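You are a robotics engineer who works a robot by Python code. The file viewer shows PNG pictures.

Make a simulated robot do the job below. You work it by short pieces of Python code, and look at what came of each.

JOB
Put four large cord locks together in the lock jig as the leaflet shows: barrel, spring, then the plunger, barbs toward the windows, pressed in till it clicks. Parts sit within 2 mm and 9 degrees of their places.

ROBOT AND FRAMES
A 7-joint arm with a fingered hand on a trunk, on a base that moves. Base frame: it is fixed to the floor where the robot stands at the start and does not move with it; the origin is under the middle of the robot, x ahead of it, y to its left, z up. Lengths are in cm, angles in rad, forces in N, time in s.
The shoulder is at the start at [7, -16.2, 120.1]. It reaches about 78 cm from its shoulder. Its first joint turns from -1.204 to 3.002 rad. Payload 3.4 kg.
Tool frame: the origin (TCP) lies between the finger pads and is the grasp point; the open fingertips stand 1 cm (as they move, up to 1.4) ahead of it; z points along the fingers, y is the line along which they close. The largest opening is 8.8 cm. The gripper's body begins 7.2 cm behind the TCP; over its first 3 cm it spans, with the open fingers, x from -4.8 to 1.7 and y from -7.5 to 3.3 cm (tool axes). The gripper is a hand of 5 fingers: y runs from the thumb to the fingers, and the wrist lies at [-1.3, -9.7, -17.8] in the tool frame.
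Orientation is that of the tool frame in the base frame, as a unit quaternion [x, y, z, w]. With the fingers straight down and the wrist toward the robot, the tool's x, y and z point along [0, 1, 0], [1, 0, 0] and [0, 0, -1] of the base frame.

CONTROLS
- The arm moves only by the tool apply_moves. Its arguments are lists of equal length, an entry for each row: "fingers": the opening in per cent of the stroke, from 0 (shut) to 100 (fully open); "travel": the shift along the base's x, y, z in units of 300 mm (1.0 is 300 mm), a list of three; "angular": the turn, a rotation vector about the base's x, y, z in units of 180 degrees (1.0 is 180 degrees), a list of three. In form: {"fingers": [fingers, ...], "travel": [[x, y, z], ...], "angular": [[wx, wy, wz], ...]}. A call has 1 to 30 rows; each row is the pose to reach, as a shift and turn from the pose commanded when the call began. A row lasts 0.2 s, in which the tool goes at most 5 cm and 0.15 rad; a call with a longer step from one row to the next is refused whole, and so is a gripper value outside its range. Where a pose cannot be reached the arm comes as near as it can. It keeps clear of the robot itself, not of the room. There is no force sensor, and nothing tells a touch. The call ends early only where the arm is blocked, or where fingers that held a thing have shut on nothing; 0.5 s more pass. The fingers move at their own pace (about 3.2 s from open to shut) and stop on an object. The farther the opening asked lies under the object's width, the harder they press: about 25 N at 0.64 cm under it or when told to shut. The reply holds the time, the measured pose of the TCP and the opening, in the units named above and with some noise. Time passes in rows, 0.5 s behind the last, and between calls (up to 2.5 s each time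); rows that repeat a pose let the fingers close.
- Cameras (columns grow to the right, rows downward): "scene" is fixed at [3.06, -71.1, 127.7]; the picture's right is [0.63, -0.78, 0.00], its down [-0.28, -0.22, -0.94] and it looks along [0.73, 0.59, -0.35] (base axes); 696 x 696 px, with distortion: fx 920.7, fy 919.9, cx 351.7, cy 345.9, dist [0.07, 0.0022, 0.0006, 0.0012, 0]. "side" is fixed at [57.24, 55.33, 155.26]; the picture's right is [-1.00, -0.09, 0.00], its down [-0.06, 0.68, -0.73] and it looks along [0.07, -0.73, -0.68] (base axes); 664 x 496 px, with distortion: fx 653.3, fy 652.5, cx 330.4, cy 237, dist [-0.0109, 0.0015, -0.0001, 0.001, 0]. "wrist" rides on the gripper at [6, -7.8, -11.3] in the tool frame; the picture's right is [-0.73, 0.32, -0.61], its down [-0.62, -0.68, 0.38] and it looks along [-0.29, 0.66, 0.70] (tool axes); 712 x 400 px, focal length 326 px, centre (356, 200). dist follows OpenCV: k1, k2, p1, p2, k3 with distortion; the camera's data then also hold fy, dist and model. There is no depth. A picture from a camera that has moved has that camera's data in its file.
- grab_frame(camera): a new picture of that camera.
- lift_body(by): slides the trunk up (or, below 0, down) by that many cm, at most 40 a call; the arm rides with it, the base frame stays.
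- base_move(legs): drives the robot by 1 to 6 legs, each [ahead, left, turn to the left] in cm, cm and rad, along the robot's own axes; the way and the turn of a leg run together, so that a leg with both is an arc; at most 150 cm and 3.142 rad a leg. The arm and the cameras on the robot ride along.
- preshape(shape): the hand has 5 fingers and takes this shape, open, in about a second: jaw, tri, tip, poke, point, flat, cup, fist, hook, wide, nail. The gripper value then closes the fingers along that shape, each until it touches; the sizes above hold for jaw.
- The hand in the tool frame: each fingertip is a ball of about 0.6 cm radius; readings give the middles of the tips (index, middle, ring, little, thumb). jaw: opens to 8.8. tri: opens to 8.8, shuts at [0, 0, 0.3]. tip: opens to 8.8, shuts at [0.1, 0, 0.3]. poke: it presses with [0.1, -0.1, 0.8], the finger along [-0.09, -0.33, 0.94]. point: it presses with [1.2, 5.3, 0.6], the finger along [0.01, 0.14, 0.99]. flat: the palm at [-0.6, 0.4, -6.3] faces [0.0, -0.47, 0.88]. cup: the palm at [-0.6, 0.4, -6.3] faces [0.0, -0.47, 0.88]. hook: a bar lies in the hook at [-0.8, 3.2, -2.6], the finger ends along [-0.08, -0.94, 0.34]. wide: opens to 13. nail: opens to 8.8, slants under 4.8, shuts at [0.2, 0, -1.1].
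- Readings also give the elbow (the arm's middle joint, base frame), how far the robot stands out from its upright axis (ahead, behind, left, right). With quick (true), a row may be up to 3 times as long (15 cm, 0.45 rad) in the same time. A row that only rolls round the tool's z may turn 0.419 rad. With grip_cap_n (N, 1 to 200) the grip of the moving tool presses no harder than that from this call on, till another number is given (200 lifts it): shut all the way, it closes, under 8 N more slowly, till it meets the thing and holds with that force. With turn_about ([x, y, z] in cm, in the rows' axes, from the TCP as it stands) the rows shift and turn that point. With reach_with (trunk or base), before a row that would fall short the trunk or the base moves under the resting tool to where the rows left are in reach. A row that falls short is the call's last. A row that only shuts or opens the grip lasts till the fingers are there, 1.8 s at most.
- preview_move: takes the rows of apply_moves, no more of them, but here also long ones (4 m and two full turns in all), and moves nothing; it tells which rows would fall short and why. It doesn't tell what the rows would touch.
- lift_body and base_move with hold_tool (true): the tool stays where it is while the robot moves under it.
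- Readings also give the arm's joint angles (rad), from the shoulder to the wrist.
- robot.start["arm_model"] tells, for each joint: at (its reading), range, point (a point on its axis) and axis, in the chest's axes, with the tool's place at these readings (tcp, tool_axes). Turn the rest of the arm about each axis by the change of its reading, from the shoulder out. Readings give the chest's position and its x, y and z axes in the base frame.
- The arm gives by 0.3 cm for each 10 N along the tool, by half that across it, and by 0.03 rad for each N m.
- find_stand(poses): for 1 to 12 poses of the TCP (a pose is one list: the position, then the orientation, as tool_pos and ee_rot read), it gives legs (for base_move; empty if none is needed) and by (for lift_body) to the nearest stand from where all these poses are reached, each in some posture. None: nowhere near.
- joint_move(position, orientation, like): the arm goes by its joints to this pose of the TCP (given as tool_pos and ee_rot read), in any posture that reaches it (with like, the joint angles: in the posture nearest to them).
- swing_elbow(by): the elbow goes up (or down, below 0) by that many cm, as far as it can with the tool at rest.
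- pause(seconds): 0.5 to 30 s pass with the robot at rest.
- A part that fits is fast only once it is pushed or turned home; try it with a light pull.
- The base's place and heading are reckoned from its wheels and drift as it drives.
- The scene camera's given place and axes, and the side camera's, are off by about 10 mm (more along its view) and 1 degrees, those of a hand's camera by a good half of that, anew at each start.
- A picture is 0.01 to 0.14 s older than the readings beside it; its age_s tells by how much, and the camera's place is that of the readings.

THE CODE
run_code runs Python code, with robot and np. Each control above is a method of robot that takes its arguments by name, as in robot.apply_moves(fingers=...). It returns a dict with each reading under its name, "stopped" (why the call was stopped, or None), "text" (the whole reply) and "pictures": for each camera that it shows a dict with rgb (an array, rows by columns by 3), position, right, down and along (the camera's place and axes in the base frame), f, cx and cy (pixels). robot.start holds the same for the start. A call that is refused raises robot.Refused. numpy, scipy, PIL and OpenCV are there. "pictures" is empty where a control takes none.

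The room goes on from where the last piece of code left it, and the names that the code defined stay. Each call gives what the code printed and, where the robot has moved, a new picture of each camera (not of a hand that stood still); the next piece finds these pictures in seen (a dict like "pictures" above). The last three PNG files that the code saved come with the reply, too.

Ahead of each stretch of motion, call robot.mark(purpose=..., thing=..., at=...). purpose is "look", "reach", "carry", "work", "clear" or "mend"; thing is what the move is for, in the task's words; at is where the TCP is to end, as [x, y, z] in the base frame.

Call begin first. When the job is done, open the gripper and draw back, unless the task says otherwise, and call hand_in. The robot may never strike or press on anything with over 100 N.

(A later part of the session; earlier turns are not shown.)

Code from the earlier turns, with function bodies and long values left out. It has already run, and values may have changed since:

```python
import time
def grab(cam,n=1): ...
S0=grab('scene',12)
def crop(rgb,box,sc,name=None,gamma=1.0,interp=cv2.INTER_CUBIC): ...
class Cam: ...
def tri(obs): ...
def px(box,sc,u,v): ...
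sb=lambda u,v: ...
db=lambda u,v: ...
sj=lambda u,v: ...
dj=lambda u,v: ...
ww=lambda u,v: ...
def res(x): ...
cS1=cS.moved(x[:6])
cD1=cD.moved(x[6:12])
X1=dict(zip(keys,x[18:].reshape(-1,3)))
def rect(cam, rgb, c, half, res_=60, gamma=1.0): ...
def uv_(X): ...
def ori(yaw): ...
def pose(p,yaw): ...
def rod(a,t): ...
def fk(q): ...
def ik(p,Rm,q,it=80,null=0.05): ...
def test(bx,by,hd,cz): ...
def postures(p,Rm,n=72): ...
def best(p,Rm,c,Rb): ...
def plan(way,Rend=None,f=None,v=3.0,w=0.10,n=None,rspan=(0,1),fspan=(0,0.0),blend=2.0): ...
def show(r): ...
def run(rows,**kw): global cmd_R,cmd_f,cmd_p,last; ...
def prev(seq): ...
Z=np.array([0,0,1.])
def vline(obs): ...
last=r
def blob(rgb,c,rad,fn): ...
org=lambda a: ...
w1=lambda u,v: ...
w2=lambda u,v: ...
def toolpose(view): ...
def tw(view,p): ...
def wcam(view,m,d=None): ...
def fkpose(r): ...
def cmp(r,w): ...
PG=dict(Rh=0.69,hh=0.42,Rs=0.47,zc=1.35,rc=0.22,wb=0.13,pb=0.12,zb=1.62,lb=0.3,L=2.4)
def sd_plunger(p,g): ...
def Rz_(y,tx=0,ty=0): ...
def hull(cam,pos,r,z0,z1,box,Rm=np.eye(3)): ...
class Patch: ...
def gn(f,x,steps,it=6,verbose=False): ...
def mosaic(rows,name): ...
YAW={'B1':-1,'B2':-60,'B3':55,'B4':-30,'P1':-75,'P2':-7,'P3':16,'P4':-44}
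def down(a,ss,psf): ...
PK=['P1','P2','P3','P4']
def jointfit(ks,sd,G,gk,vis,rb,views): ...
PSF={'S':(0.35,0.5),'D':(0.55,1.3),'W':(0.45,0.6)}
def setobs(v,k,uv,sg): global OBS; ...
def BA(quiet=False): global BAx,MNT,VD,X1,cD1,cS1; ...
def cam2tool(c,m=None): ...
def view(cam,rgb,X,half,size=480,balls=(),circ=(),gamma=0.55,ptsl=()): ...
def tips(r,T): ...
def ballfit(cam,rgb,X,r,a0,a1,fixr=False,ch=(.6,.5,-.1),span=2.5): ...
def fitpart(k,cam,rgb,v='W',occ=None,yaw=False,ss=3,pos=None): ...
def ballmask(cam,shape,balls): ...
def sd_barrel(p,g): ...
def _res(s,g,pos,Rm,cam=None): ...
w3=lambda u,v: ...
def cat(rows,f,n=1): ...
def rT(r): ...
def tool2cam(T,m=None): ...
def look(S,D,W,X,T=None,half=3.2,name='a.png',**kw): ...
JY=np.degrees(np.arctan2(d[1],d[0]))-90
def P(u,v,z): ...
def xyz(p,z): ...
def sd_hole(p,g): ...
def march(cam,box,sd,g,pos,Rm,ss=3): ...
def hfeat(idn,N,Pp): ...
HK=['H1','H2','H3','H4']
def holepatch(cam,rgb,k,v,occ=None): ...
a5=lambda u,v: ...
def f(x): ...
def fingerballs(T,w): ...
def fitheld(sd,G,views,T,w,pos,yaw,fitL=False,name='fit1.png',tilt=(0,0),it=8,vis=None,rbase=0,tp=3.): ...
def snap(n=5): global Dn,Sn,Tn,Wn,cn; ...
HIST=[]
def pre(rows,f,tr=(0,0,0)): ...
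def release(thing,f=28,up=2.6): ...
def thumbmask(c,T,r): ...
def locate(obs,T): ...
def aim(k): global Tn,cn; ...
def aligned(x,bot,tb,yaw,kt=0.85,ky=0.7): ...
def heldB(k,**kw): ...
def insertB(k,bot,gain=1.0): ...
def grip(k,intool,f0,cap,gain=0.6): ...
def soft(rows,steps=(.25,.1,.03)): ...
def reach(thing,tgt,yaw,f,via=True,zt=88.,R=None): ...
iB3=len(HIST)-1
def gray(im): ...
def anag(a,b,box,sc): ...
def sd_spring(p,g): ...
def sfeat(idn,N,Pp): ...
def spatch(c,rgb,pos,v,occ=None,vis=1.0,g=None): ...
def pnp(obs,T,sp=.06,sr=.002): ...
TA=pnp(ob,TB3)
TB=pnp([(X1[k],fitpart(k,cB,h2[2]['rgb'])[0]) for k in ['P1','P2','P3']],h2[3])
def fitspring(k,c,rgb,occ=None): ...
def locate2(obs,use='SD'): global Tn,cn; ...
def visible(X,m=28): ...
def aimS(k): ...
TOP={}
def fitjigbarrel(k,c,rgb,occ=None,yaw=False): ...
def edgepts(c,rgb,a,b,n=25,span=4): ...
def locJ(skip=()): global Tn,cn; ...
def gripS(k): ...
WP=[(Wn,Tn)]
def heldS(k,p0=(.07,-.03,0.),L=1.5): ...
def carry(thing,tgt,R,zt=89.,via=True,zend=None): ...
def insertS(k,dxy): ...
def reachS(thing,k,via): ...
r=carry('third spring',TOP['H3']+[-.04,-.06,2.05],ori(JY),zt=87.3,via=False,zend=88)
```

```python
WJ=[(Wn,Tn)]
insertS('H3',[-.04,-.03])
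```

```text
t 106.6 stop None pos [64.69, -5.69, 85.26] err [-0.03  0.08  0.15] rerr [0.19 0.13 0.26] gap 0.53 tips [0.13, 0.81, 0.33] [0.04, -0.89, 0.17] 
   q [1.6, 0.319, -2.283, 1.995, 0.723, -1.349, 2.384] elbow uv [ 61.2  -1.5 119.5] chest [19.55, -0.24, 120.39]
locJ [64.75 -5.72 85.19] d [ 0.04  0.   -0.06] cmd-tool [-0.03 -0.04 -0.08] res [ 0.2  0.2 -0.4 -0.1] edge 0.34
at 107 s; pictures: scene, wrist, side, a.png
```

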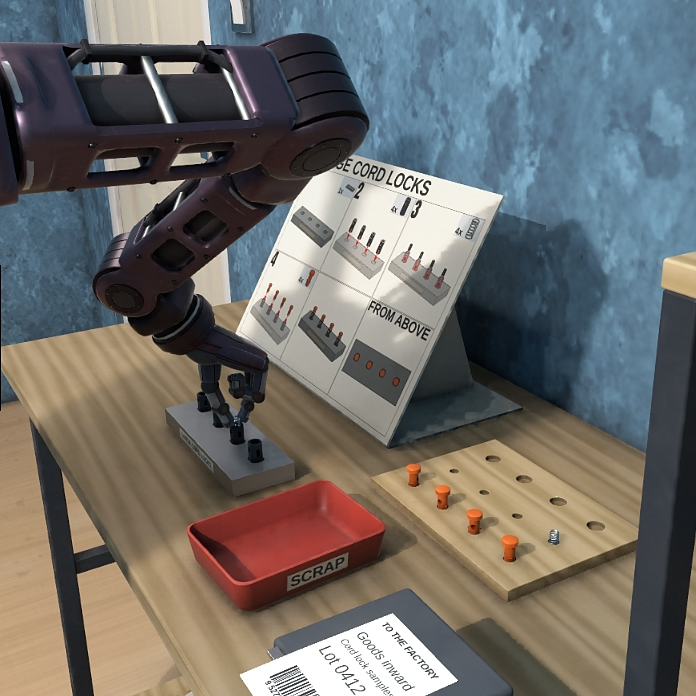

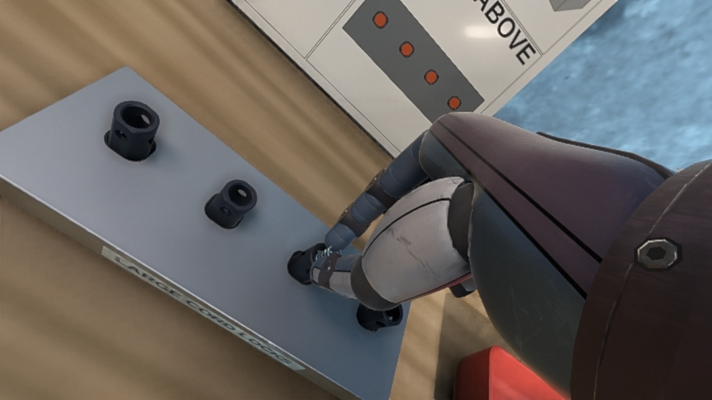

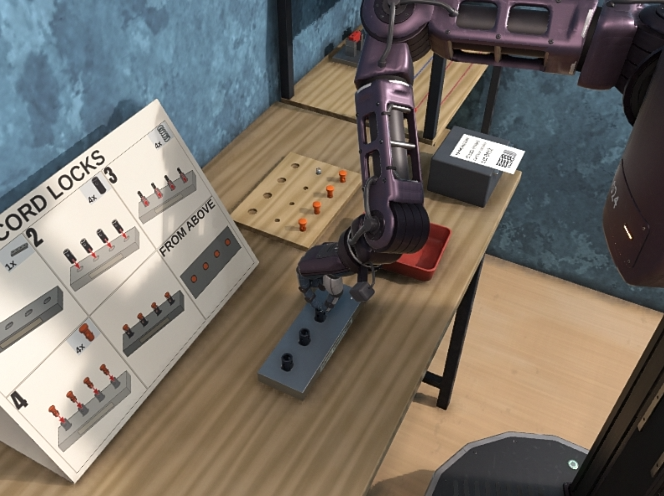

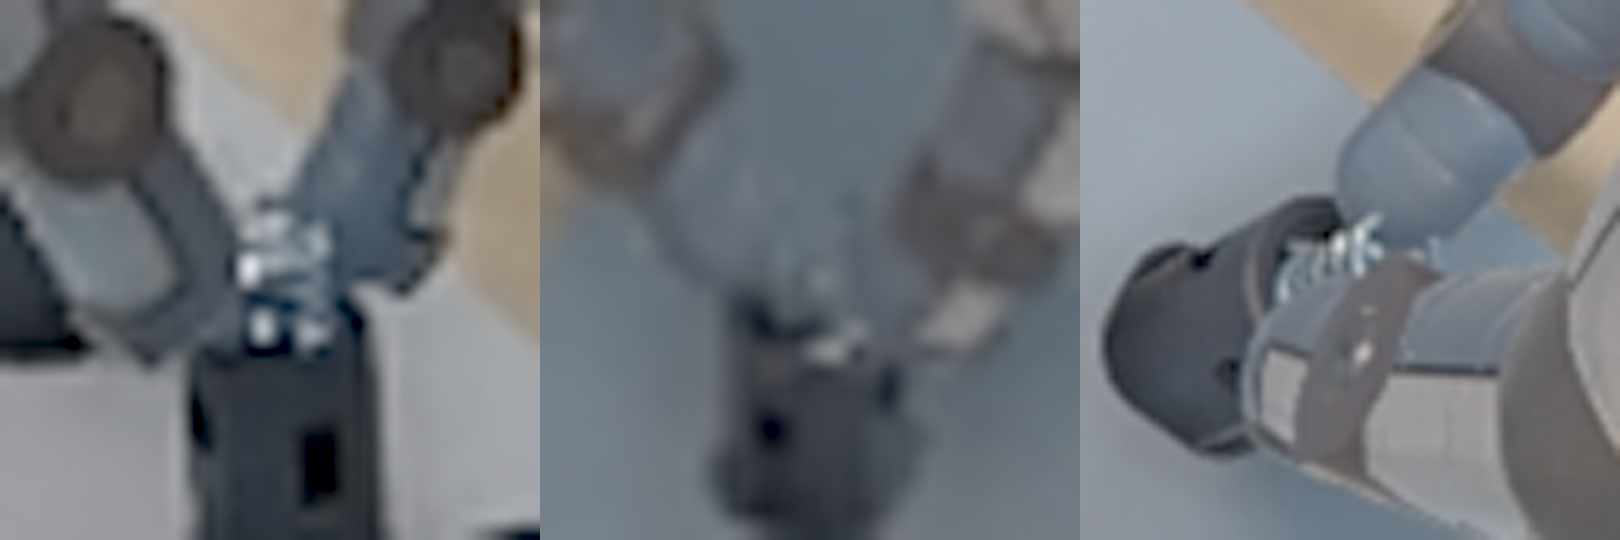

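```python
release('third spring',21,1.5); snap(2); look(Sn,Dn,Wn,TOP['H3']-.5*Z,Tn,half=2.0,name='b.png')
reachS('fourth spring','S4',False)
```

```text
t 108.3 stop None pos [64.66, -5.83, 86.64] err [-0.06 -0.06  0.03] rerr [0.19 0.13 0.26] gap 1.83 tips [0.0, 1.51, 0.35] [-0.03, -1.55, 0.15] 
   q [1.634, 0.335, -2.264, 2.032, 0.75, -1.365, 2.37] elbow uv [ 61.7  -2.  120.4] chest [19.54, -0.25, 120.39]
t 112.3 stop None pos [69.03, -41.05, 82.51] err [-0.01  0.07 -0.09] rerr [0.13 0.22 0.01] gap 1.83 tips [0.0, 1.51, 0.35] [-0.04, -1.58, 0.25] 
   q [1.443, 1.196, -2.128, 1.571, 0.644, -0.592, 1.45] elbow uv [ 53.2 -26.4 116.9] chest [19.45, -0.29, 120.09]
tool [ 69.08 -41.06  82.61] d [ 0.02 -0.02  0.06] index [0.05 1.47 0.34] cmd-tool [-0.04 -0.06 -0.01] res [ 0.3  0.4 -0.3  0.2  0.3 -0.7  0.4 -0.1 -0.1  0.8  0.2  0.2]
S4 in tool [-0.04  0.    0.4 ]
at 112 s; pictures: scene, wrist, side, b.png, a.png
```

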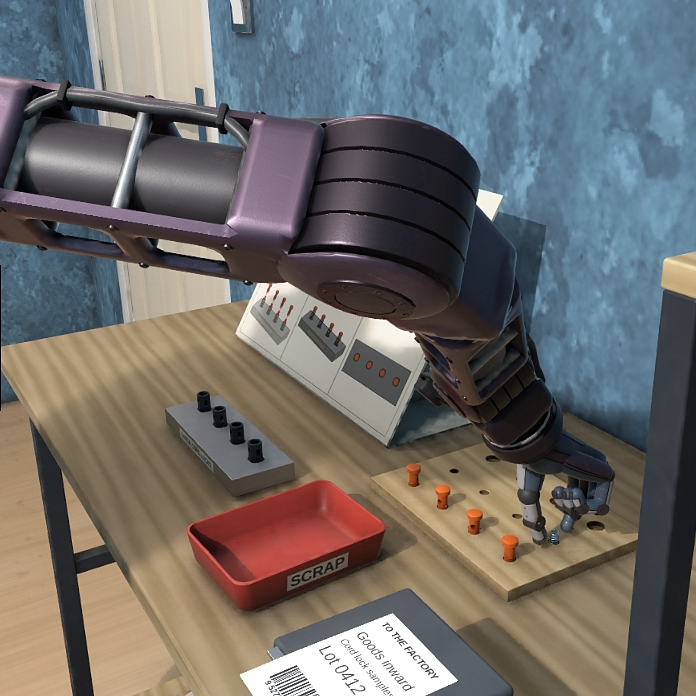

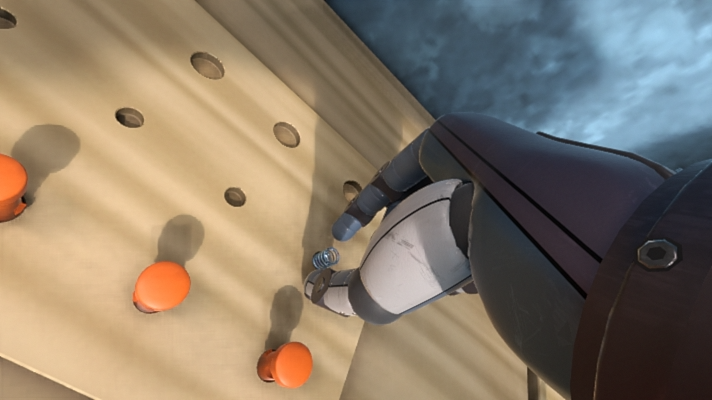

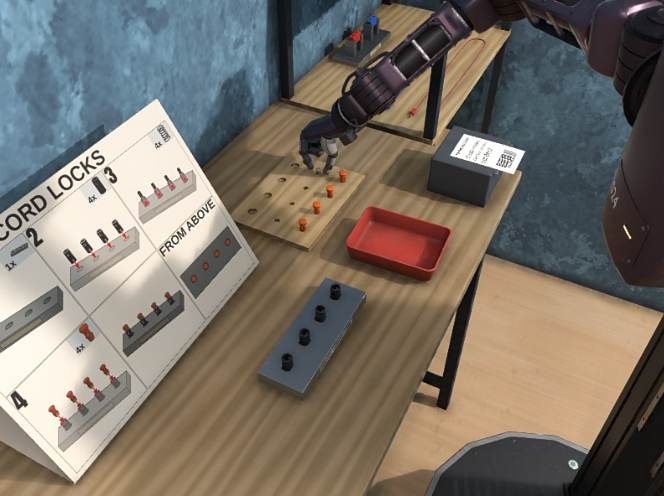

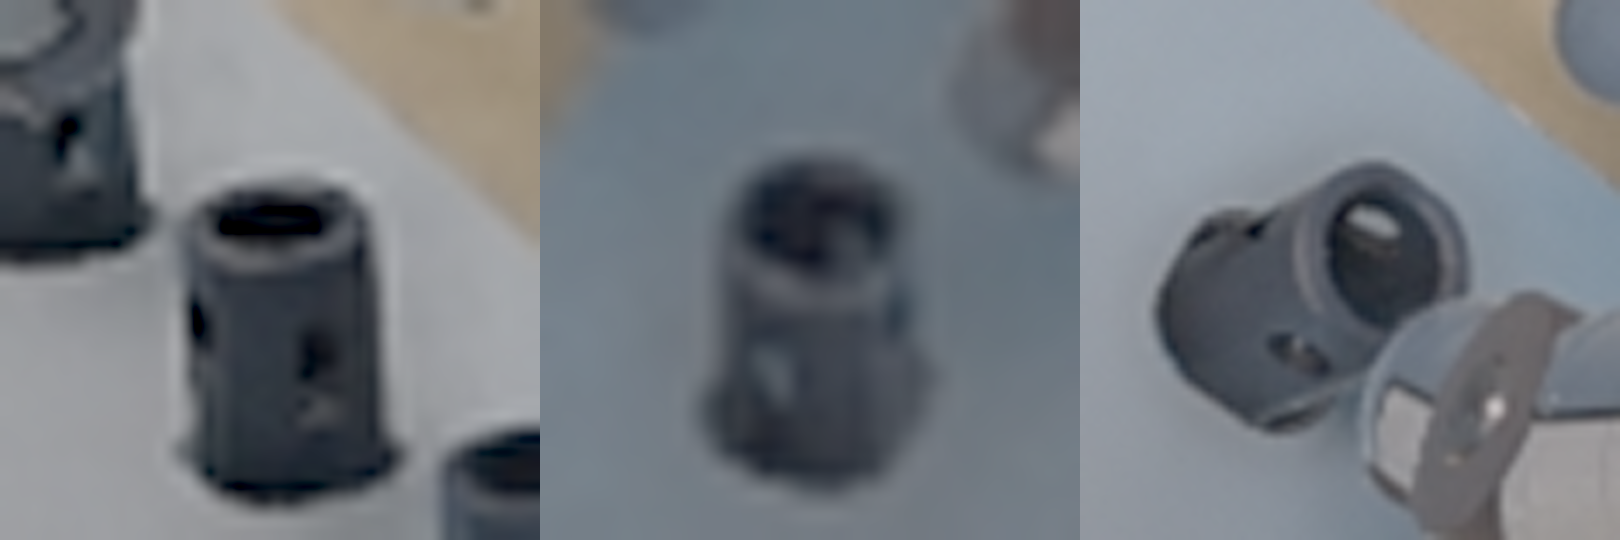

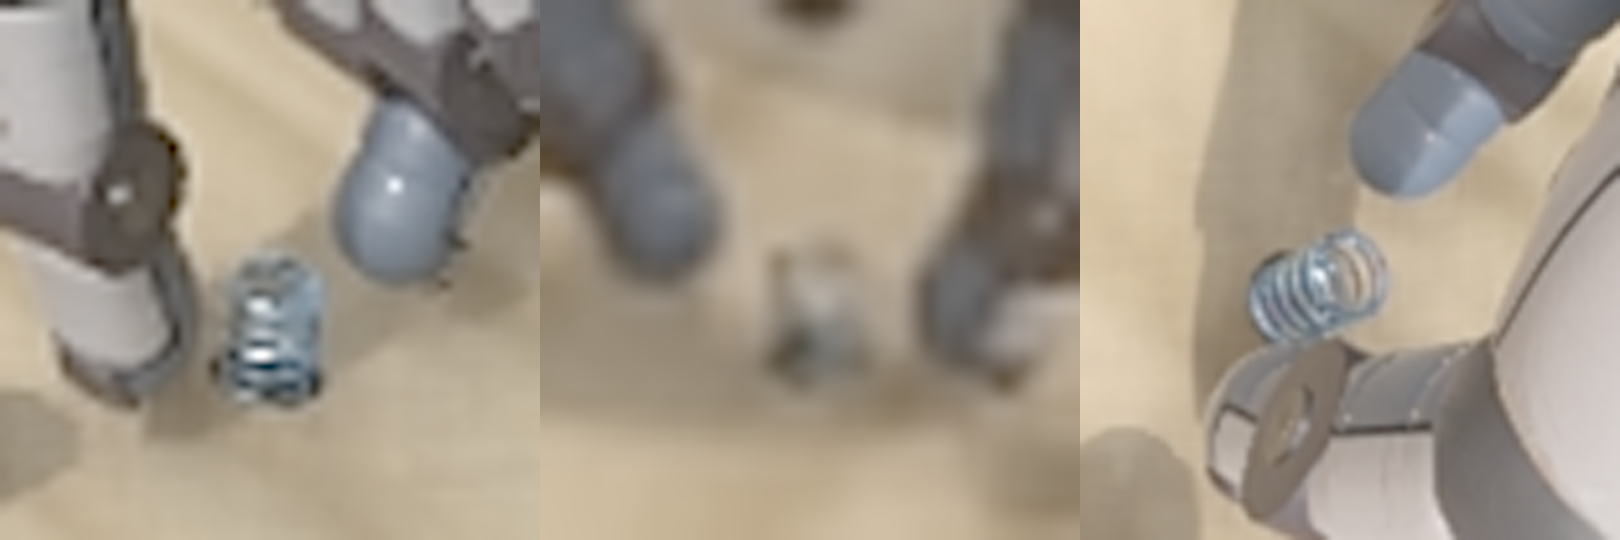

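```python
gripS('S4')
```

```text
t 114.1 stop None pos [69.07, -41.15, 82.33] err [0.02 0.05 0.12] rerr [0.03 0.16 0.26] gap 0.99 tips [0.08, 0.8, 0.25] [0.11, -0.84, 0.26] 
   q [1.431, 1.192, -2.124, 1.564, 0.634, -0.585, 1.461] elbow uv [ 53.3 -26.3 116.9] chest [19.44, -0.3, 120.08]
at 114 s; pictures: scene, wrist, side, a.png
```

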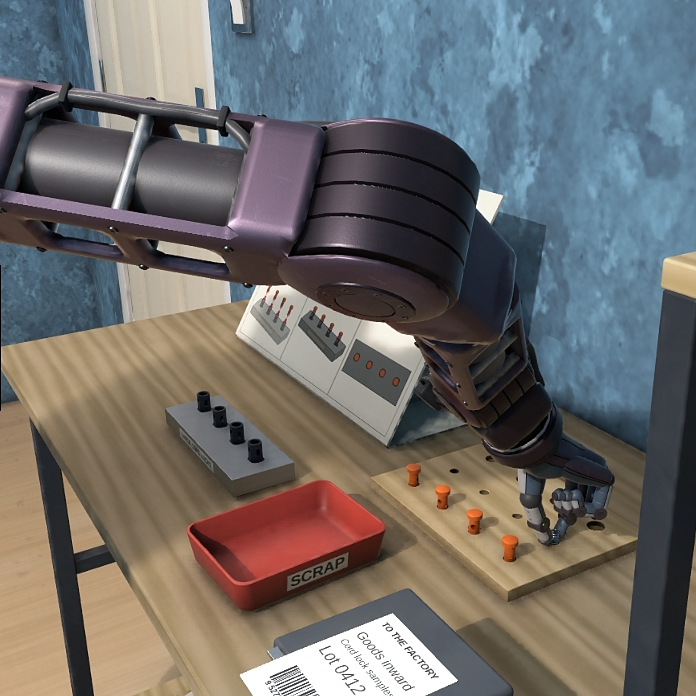

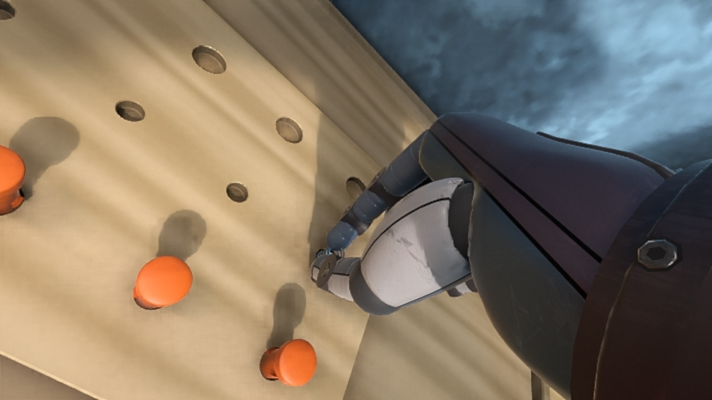

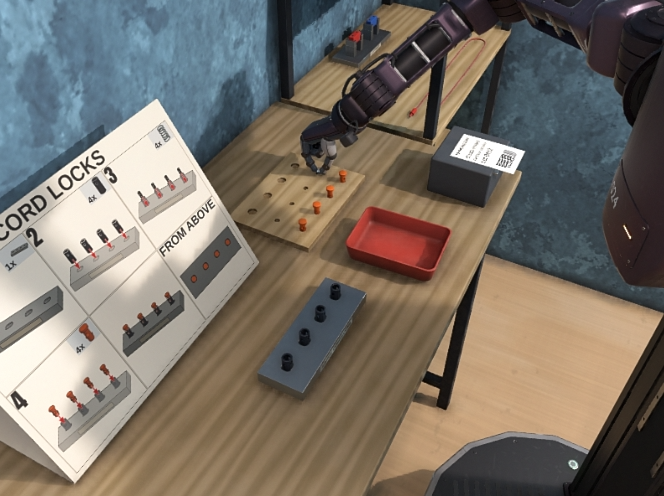

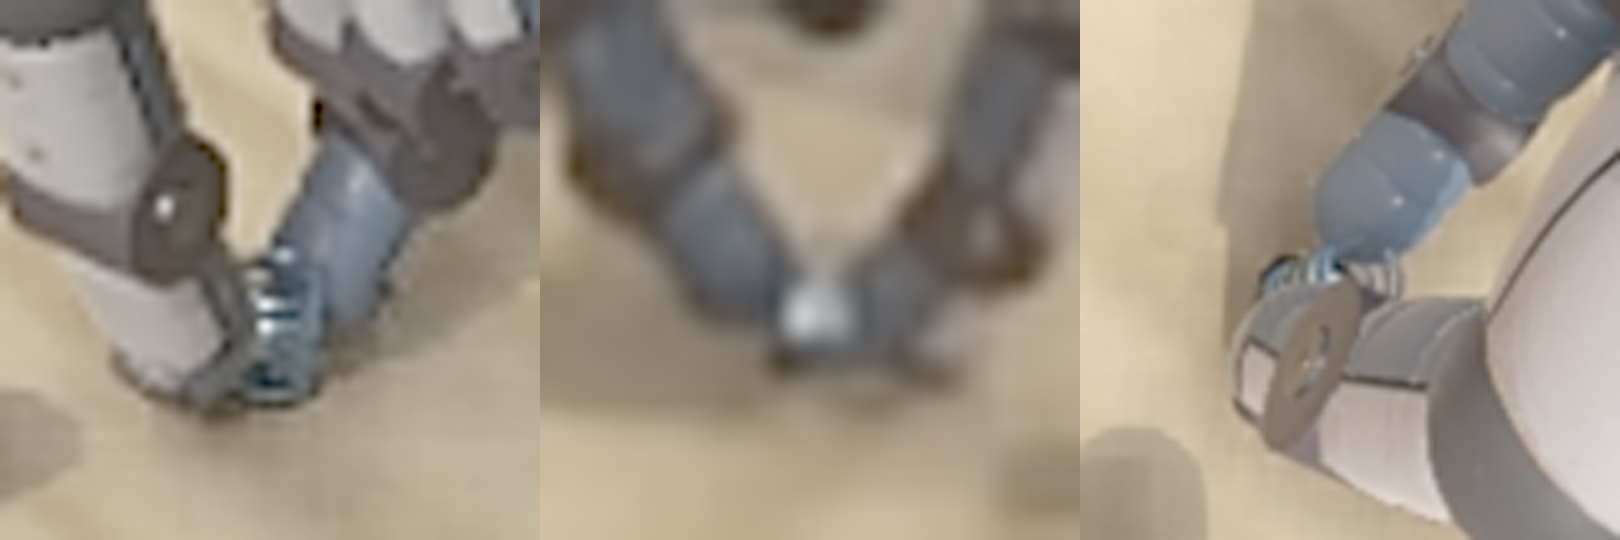

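```python
r=carry('fourth spring',TOP['H4']+[-.06,-.05,2.05],ori(JY),zt=87.0,via=False,zend=87.8)
if r:
    snap(); locJ(); top,bot=heldS('H4'); WJ.append((Wn,Tn))
    mosaic([[view(cn,Wn['rgb'],TOP[k]-.7*Z,1.8,500,gamma=.45) for k in HK[1:3]]],'b.png')
```

```text
t 118.7 stop None pos [62.92, -10.17, 86.43] err [-0.03  0.02  0.19] rerr [-0.03  0.25  0.26] gap 0.68 tips [0.08, 0.8, 0.25] [-0.05, -0.83, 0.26] 
   q [1.639, 0.471, -2.323, 2.143, 0.646, -1.368, 2.379] elbow uv [ 61.9  -6.2 120.5] chest [19.47, -0.17, 120.34]
locJ [ 62.96 -10.14  86.37] d [ 0.01  0.01 -0.01] cmd-tool [-0.01 -0.04 -0.13] res [-0.   0.  -0.1 -0. ] edge 0.42
bot in tool [-0.05  0.04  1.47] bot-mouth [-0.03 -0.07  0.71]
at 119 s; pictures: scene, wrist, side, a.png, b.png
```

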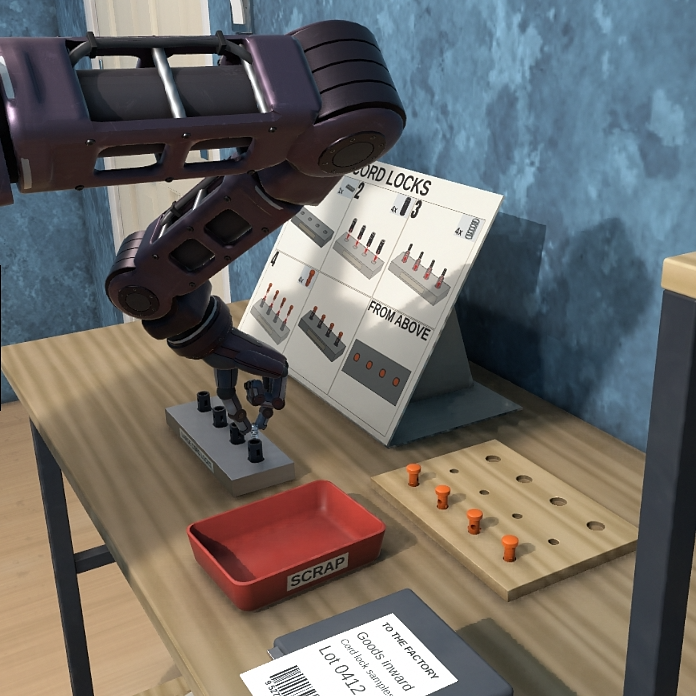

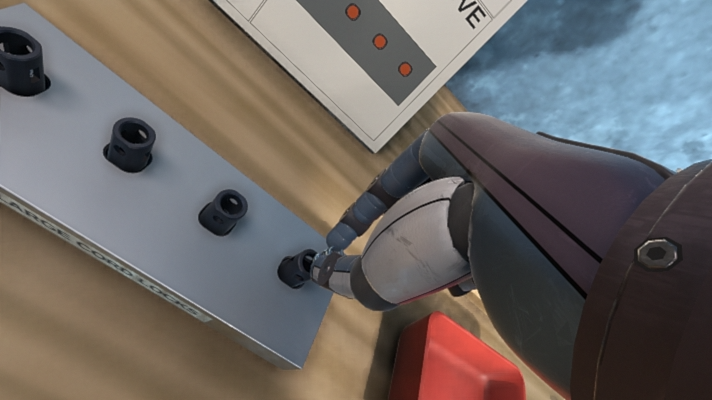

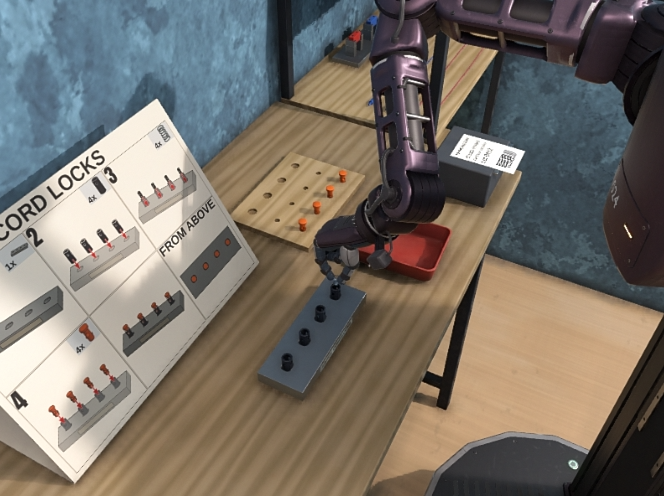

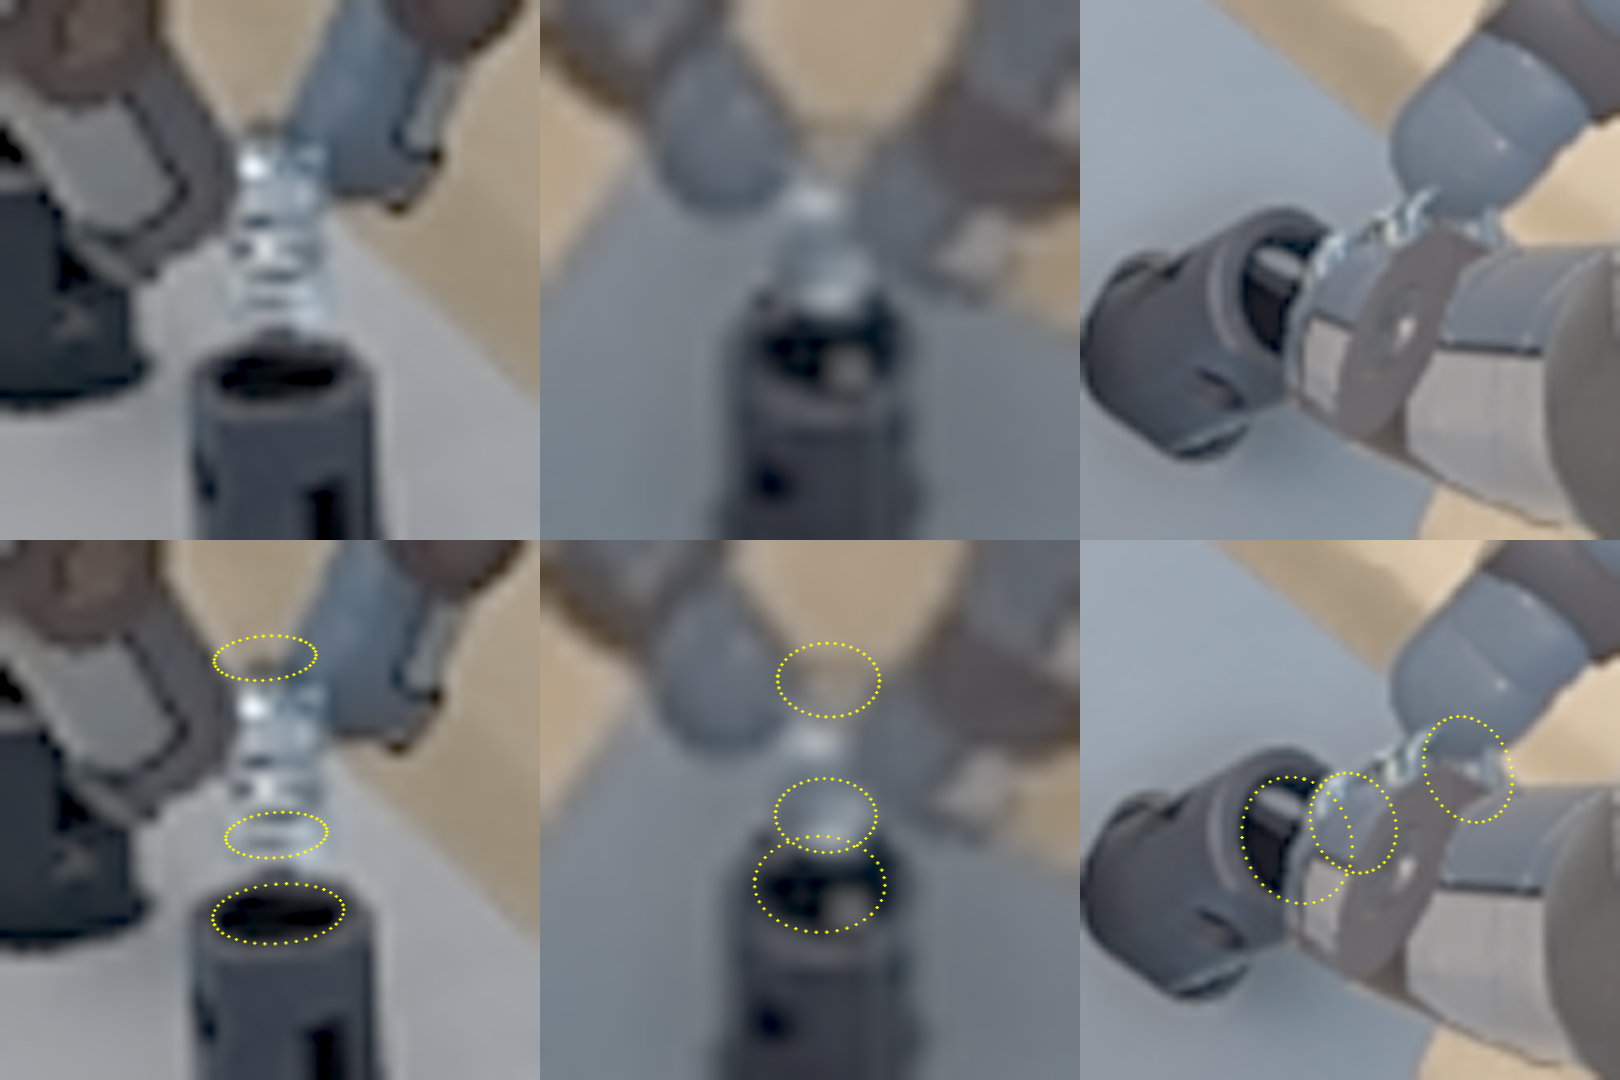

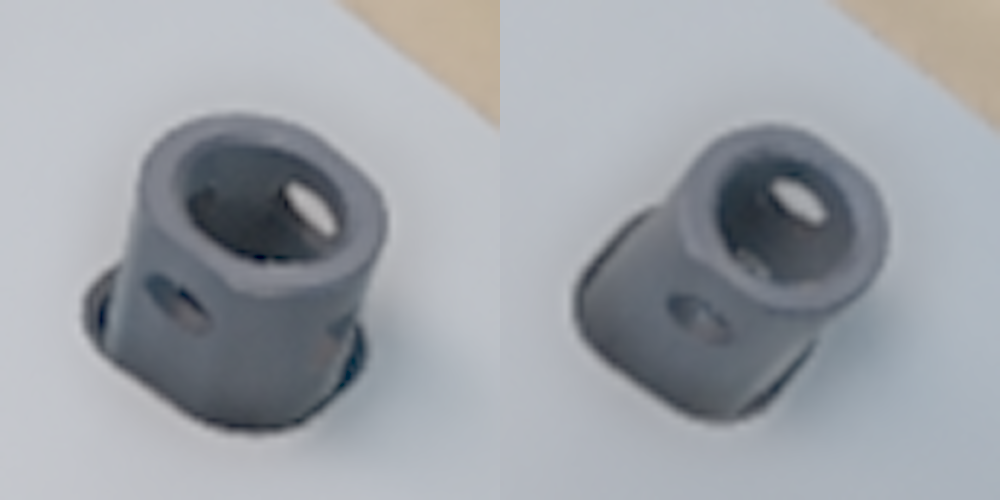

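```python
insertS('H4',[.02,.04])
```

```text
t 120.0 stop None pos [62.89, -10.1, 84.98] err [-0.08  0.05 -0.  ] rerr [0.13 0.22 0.01] gap 0.68 tips [0.08, 0.8, 0.25] [-0.05, -0.83, 0.26] 
   q [1.599, 0.466, -2.328, 2.112, 0.614, -1.361, 2.386] elbow uv [ 61.7  -6.1 119. ] chest [19.45, -0.16, 120.34]
locJ [ 62.96 -10.15  85.  ] d [ 0.06 -0.01  0.01] cmd-tool [ 0.01  0.01 -0.01] res [-0.1  0.1  0.  -0.1] edge 0.33
at 120 s; pictures: scene, wrist, side, a.png
```

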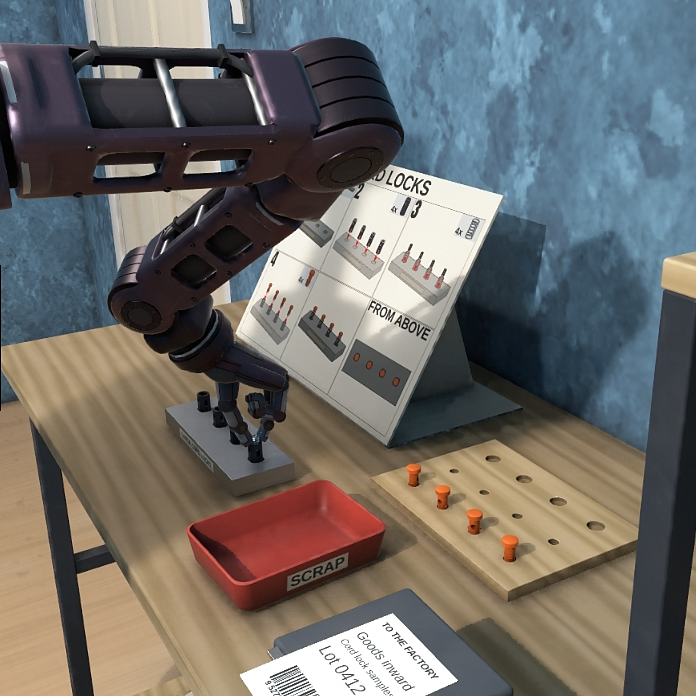

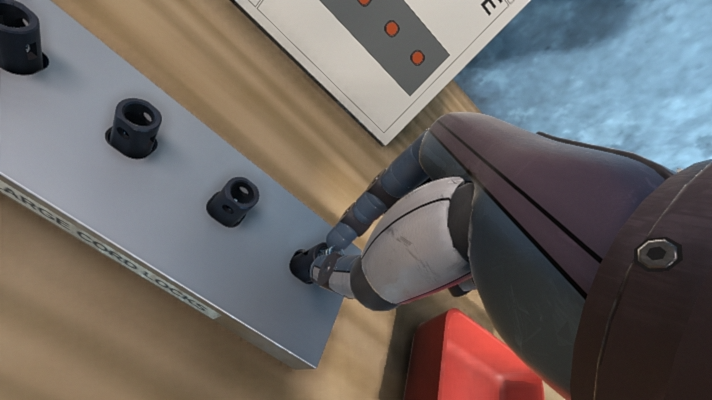

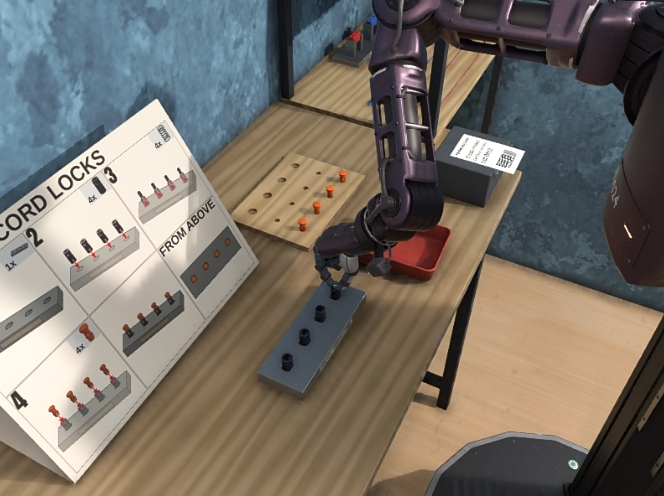

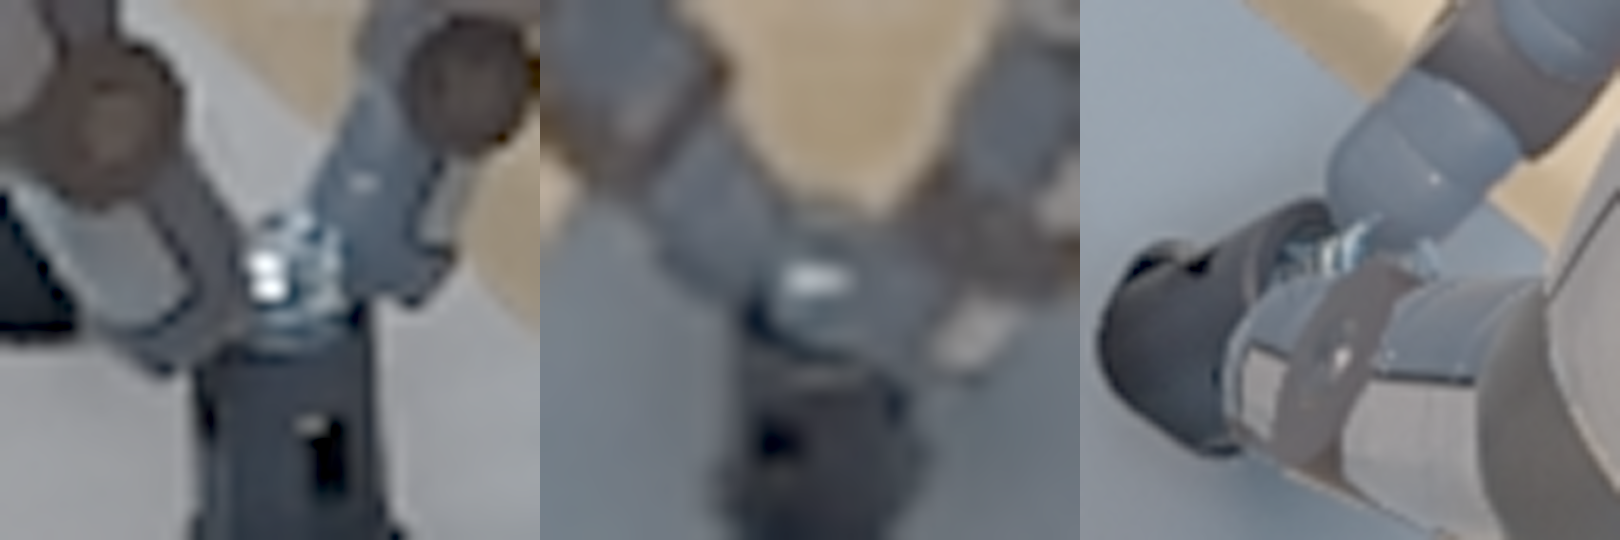

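```python
WJ.append((Wn,Tn))
release('fourth spring',28,1.6); snap(5); look(Sn,Dn,Wn,TOP['H4']-.5*Z,Tn,half=2.0,name='b.png')
PV={k:[] for k in PK}
for W_,T_ in [(HIST[iB3][2],TA),(HIST[iB3+1][2],TB)]+WP:
    c=tool2cam(T_)
    for k in PK:
        uv=c.proj(X1[k]-1.6*Z)
        if 8<uv[0]<700 and 15<uv[1]<385: PV[k].append(('W',c,W_))
for k in PK: PV[k]+=[('S',cS1,Sn),('D',cD1,Dn)]
mosaic([[view(c,im['rgb'],X1[k]-1.1*Z,1.5,260,gamma=.8) for v,c,im in PV[k]] for k in PK],'a.png')
```

```text
t 121.8 stop None pos [63.01, -10.21, 86.44] err [ 0.04 -0.06 -0.14] rerr [0.19 0.13 0.26] gap 2.5 tips [0.08, 1.93, 0.34] [0.0, -1.93, 0.34] 
   q [1.634, 0.48, -2.309, 2.145, 0.646, -1.374, 2.367] elbow uv [ 61.5  -6.2 120.4] chest [19.46, -0.17, 120.34]
at 122 s; pictures: scene, wrist, side, b.png, a.png
```

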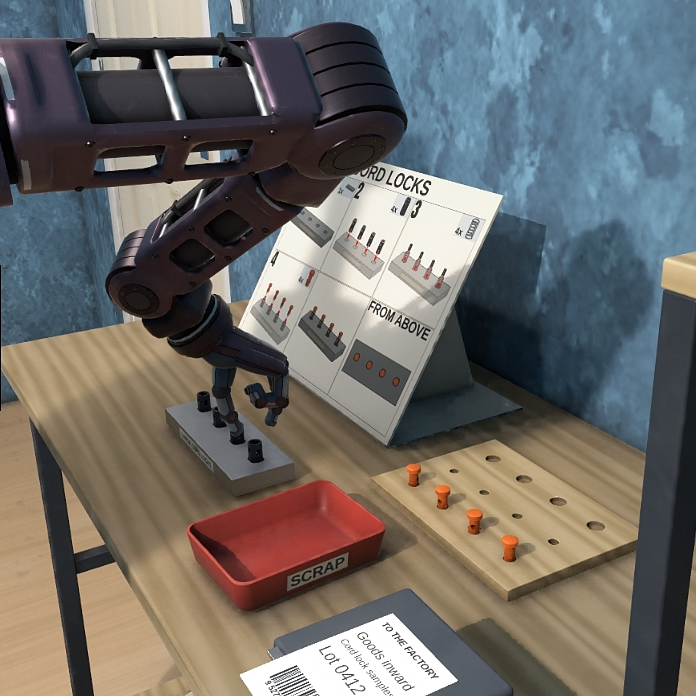

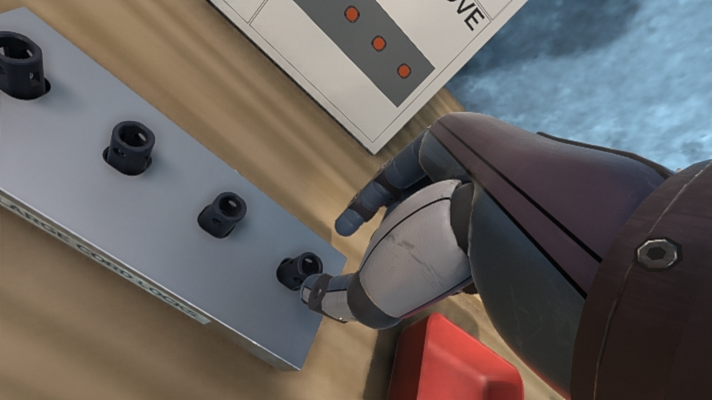

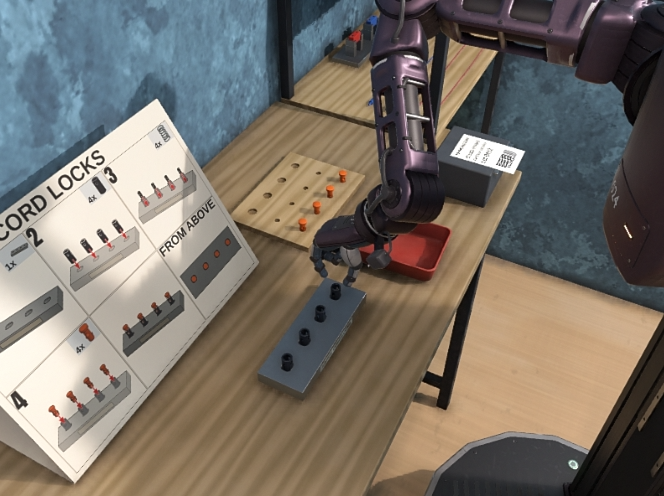

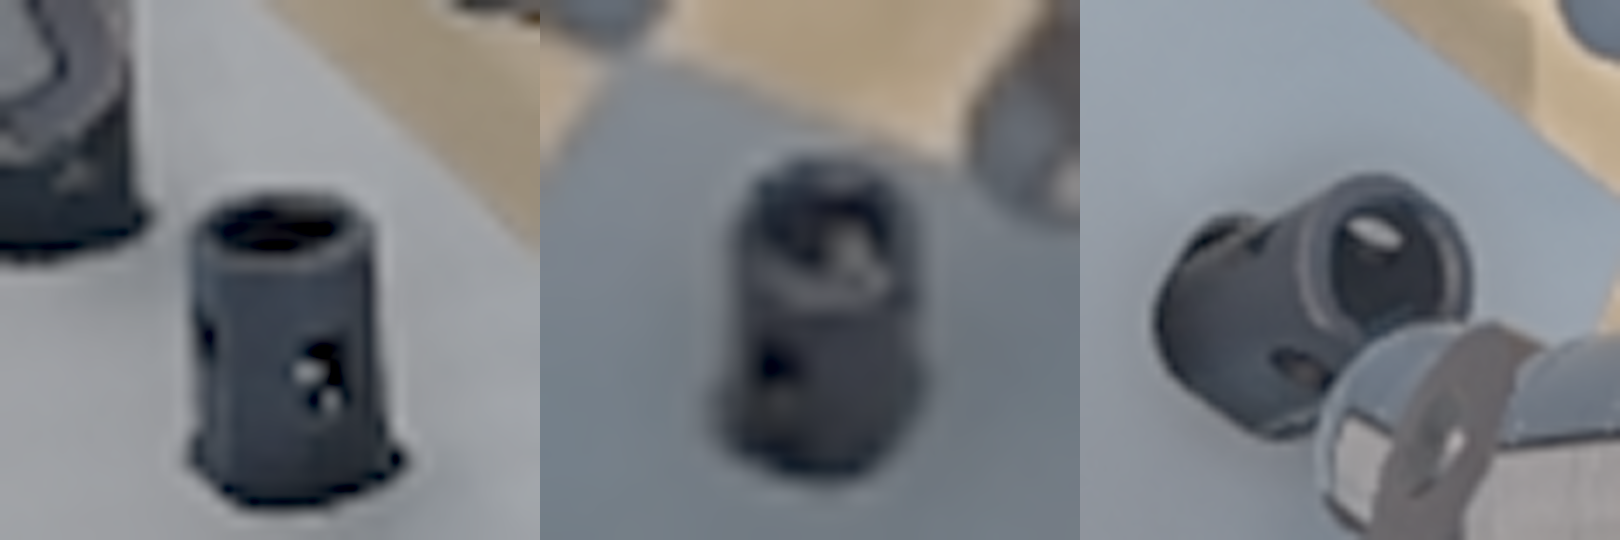

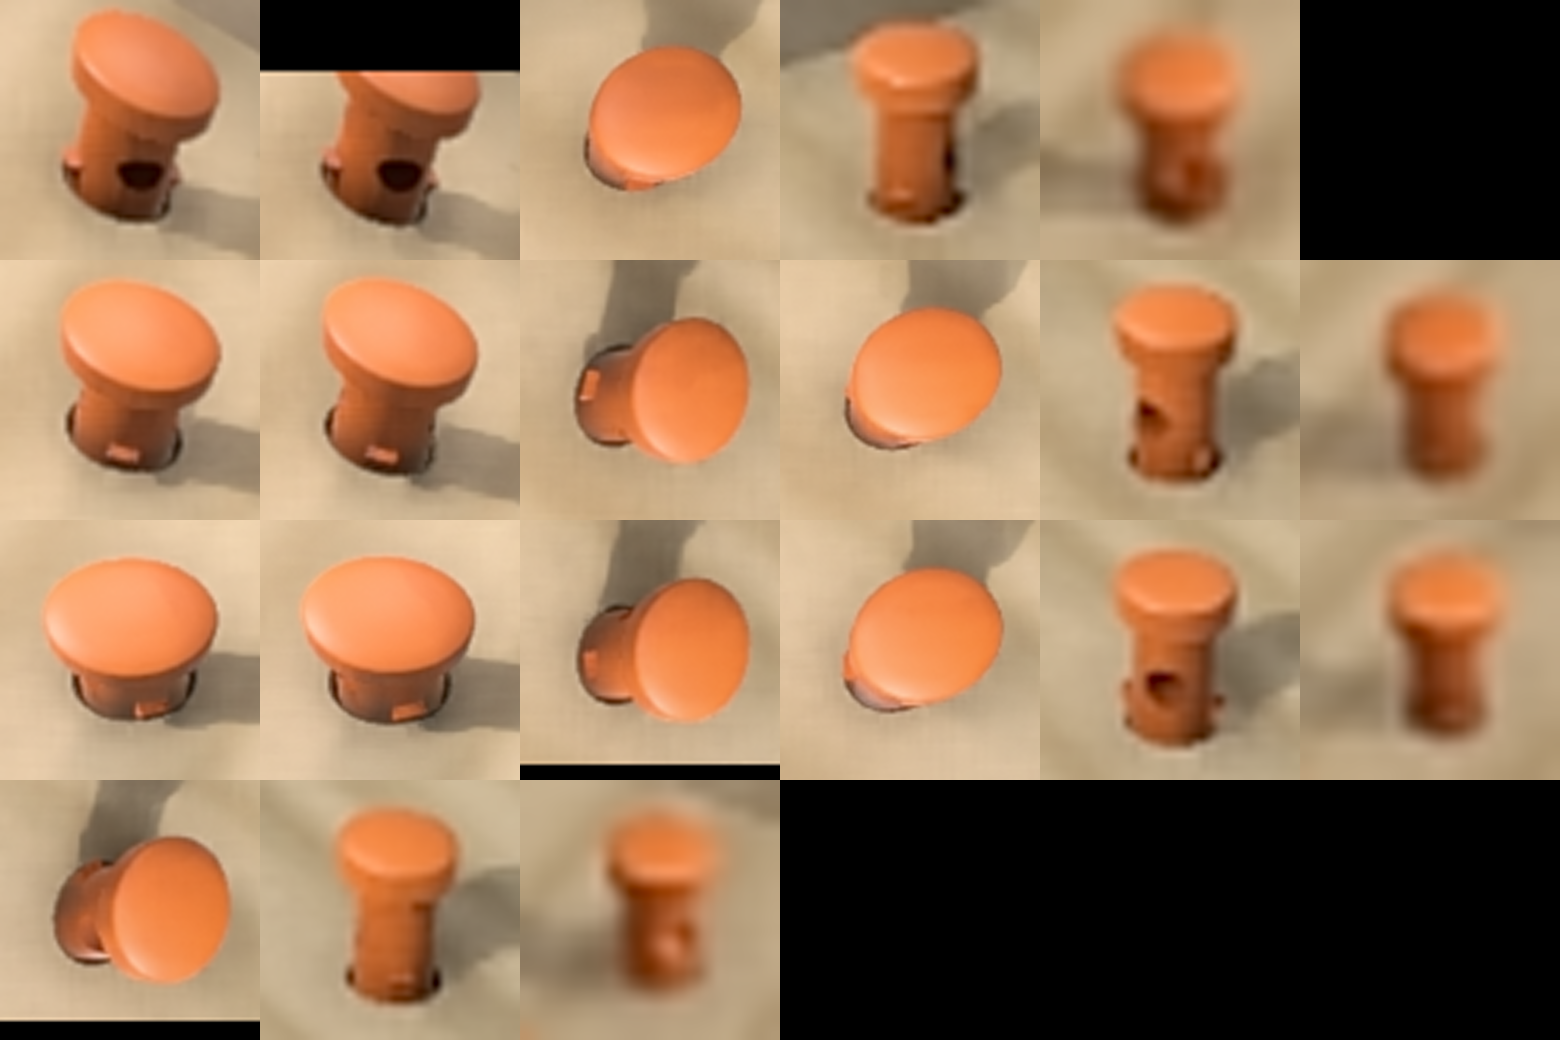

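```python
PG.update(zc=1.28,rc=.27,wb=.15,pb=.1,zb=1.6,lb=.3,hb=1.92,dome=.04)
def sd_plunger(p,g):
    a,b,z=p[:,0],p[:,1],p[:,2]; r=np.hypot(a,b); zz=z+g['dome']*(np.minimum(r,.8)/.69)**2-g['dome']*.5
    head=np.maximum(np.maximum(r-g['Rh'],(r-g['Rh']+zz+0.05)*.707),np.maximum(zz,-z-g['hh']))
    stem=np.maximum(np.maximum(r-g['Rs'],(r-g['Rs']-z-g['L']+.06)*.707),np.maximum(z+.1,-z-g['L']))
    k=g['pb']/g['lb']; barb=np.maximum(np.maximum(np.abs(a)-g['wb'],np.maximum(z+g['zb'],-z-g['zb']-g['lb'])),(np.abs(b)-g['Rs']-g['pb']-k*(z+g['zb']))/np.hypot(1,k))
    barb=np.maximum(barb,.35-np.abs(b))
    m=np.minimum(np.minimum(head,stem),barb); hole=g['rc']-np.hypot(b,z+g['zc']); o=np.maximum(m,hole); L_=[head,stem,barb,hole]
    if g.get('board'):
        top=z+g['hb']; wall=np.minimum(.55-r,top+.5); o=np.minimum(o,np.maximum(top,wall)); L_+=[wall,top]
    return np.stack([np.where(np.abs(s-o)<1e-9,o,-9) for s in L_])
def sd_pb(p,g): return sd_plunger(p,dict(g,board=1))
def pfeat(idn,N,Pp):
    idn[idn==5]=-1; m=idn==0; F=[m,m*N[...,0],m*N[...,1],m*N[...,2],m*N[...,2]**2*.3,m*Pp[...,0]*.3,m*Pp[...,1]*.3]; m=(idn==1)|(idn==2)
    return F+[m,m*N[...,0],m*N[...,1],m*np.maximum(N[...,2],0),m*Pp[...,2],m*np.minimum(Pp[...,2]+1.8,0),m*N[...,0]*N[...,1]*.2,m*N[...,0]**2*.2,idn==3,(idn==3)*N[...,2]*.3,(idn==3)*np.abs(Pp[...,0])*.3,idn==4]
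def ppatch(v,c,im,k,occ=None):
    pa=Patch(c,im['rgb'],sd_pb,PG,X1[k],2.0,rbase=0,ss=3 if v=='W' else 4,sig=PSF[v],occ=occ); pa.feat=pfeat
    pa.m&=hull(c,X1[k],.9,.15,-.5,pa.box)|hull(c,X1[k],.75,0,-2,pa.box); return pa
PV['P4']+=[('S',cS1,S0),('W',tool2cam(HIST[-4][3]),HIST[-4][2])]
for k in PK[:3]: PV[k].append(('S',cS1,S0))
PP={k:[ppatch(v,c,im,k) for v,c,im in PV[k]] for k in PK}; PS={k:[np.array([0,0,YAW[k]]) for a in PP[k]] for k in PK}
t0=time.time()
def pres(pa,k,x,g=None): return pa.res(g or PG,X1[k]+pa.cam.R[:,:2]@x[:2],Rz_(x[2]))
for rep in range(2):
    for k in PK:
        out=[]
        for i,pa in enumerate(PP[k]):
            PS[k][i],s,e=gn(lambda x:pres(pa,k,x),PS[k][i],[.025,.025,3],it=7); out.append((PV[k][i][0],round(float(PS[k][i][2]),1),round(float(s[2]),1)))
        if rep: print(k,out)
    if not rep:
        gk=['Rh','hh','Rs','zc','rc','wb','pb','zb','hb']; sel=[('P1',0),('P2',0),('P2',2),('P3',1),('P2',-1),('P3',-1),('P1',-1)]
        x,s,e=gn(lambda y:np.concatenate([pres(PP[k][i],k,PS[k][i],dict(PG,**dict(zip(gk,y)))) for k,i in sel]),[PG[a] for a in gk],[.02]*len(gk),it=5); PG.update(zip(gk,x)); print(dict(zip(gk,x.round(3).tolist())),e,time.time()-t0)
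mosaic([[pa.pic(150,.9) for pa in PP[k]] for k in PK],'a.png')
for W_,T_ in WJ+[(Wn,Tn)]:
    c=tool2cam(T_); print([(k,round(float(fitjigbarrel(k,c,W_['rgb'],yaw=True)[1]),1)) for k in HK if 40<c.proj(TOP[k])[0]<260])
print('H4',fitjigbarrel('H4',cn,Wn['rgb'],occ=thumbmask(cn,Tn,last),yaw=True)[1])
```

```text
{'Rh': 0.701, 'hh': 0.367, 'Rs': 0.473, 'zc': 1.229, 'rc': 0.246, 'wb': 0.137, 'pb': 0.15, 'zb': 1.566, 'hb': 1.938} 1.2871349184540413 75.07176494598389
P1 [('W', -75.1, 0.3), ('W', -75.8, 0.3), ('W', -72.9, 0.7), ('S', -71.9, 2.0), ('D', -79.0, 3.6), ('S', -73.6, 1.7)]
P2 [('W', -5.7, 0.4), ('W', -4.4, 0.4), ('W', -7.8, 0.4), ('W', -6.8, 0.8), ('S', -7.6, 1.2), ('D', -19.6, 9.2), ('S', -6.9, 1.2)]
P3 [('W', 18.0, 0.4), ('W', 18.4, 0.4), ('W', 16.5, 0.6), ('W', 16.3, 0.5), ('S', 17.7, 1.0), ('D', 18.6, 5.6), ('S', 19.0, 1.0)]
P4 [('W', -42.7, 0.5), ('S', -51.9, 2.2), ('D', -50.2, 4.8), ('S', -49.8, 1.5), ('W', -38.0, 0.5)]
[('H1', -23.9), ('H2', -23.8)]
[('H2', -23.7), ('H3', -23.1)]
[('H2', -24.3), ('H3', -22.8)]
[('H2', -23.8), ('H3', -22.0)]
H4 -21.478472532425695
at 122 s; pictures: none, as the robot has not moved
```

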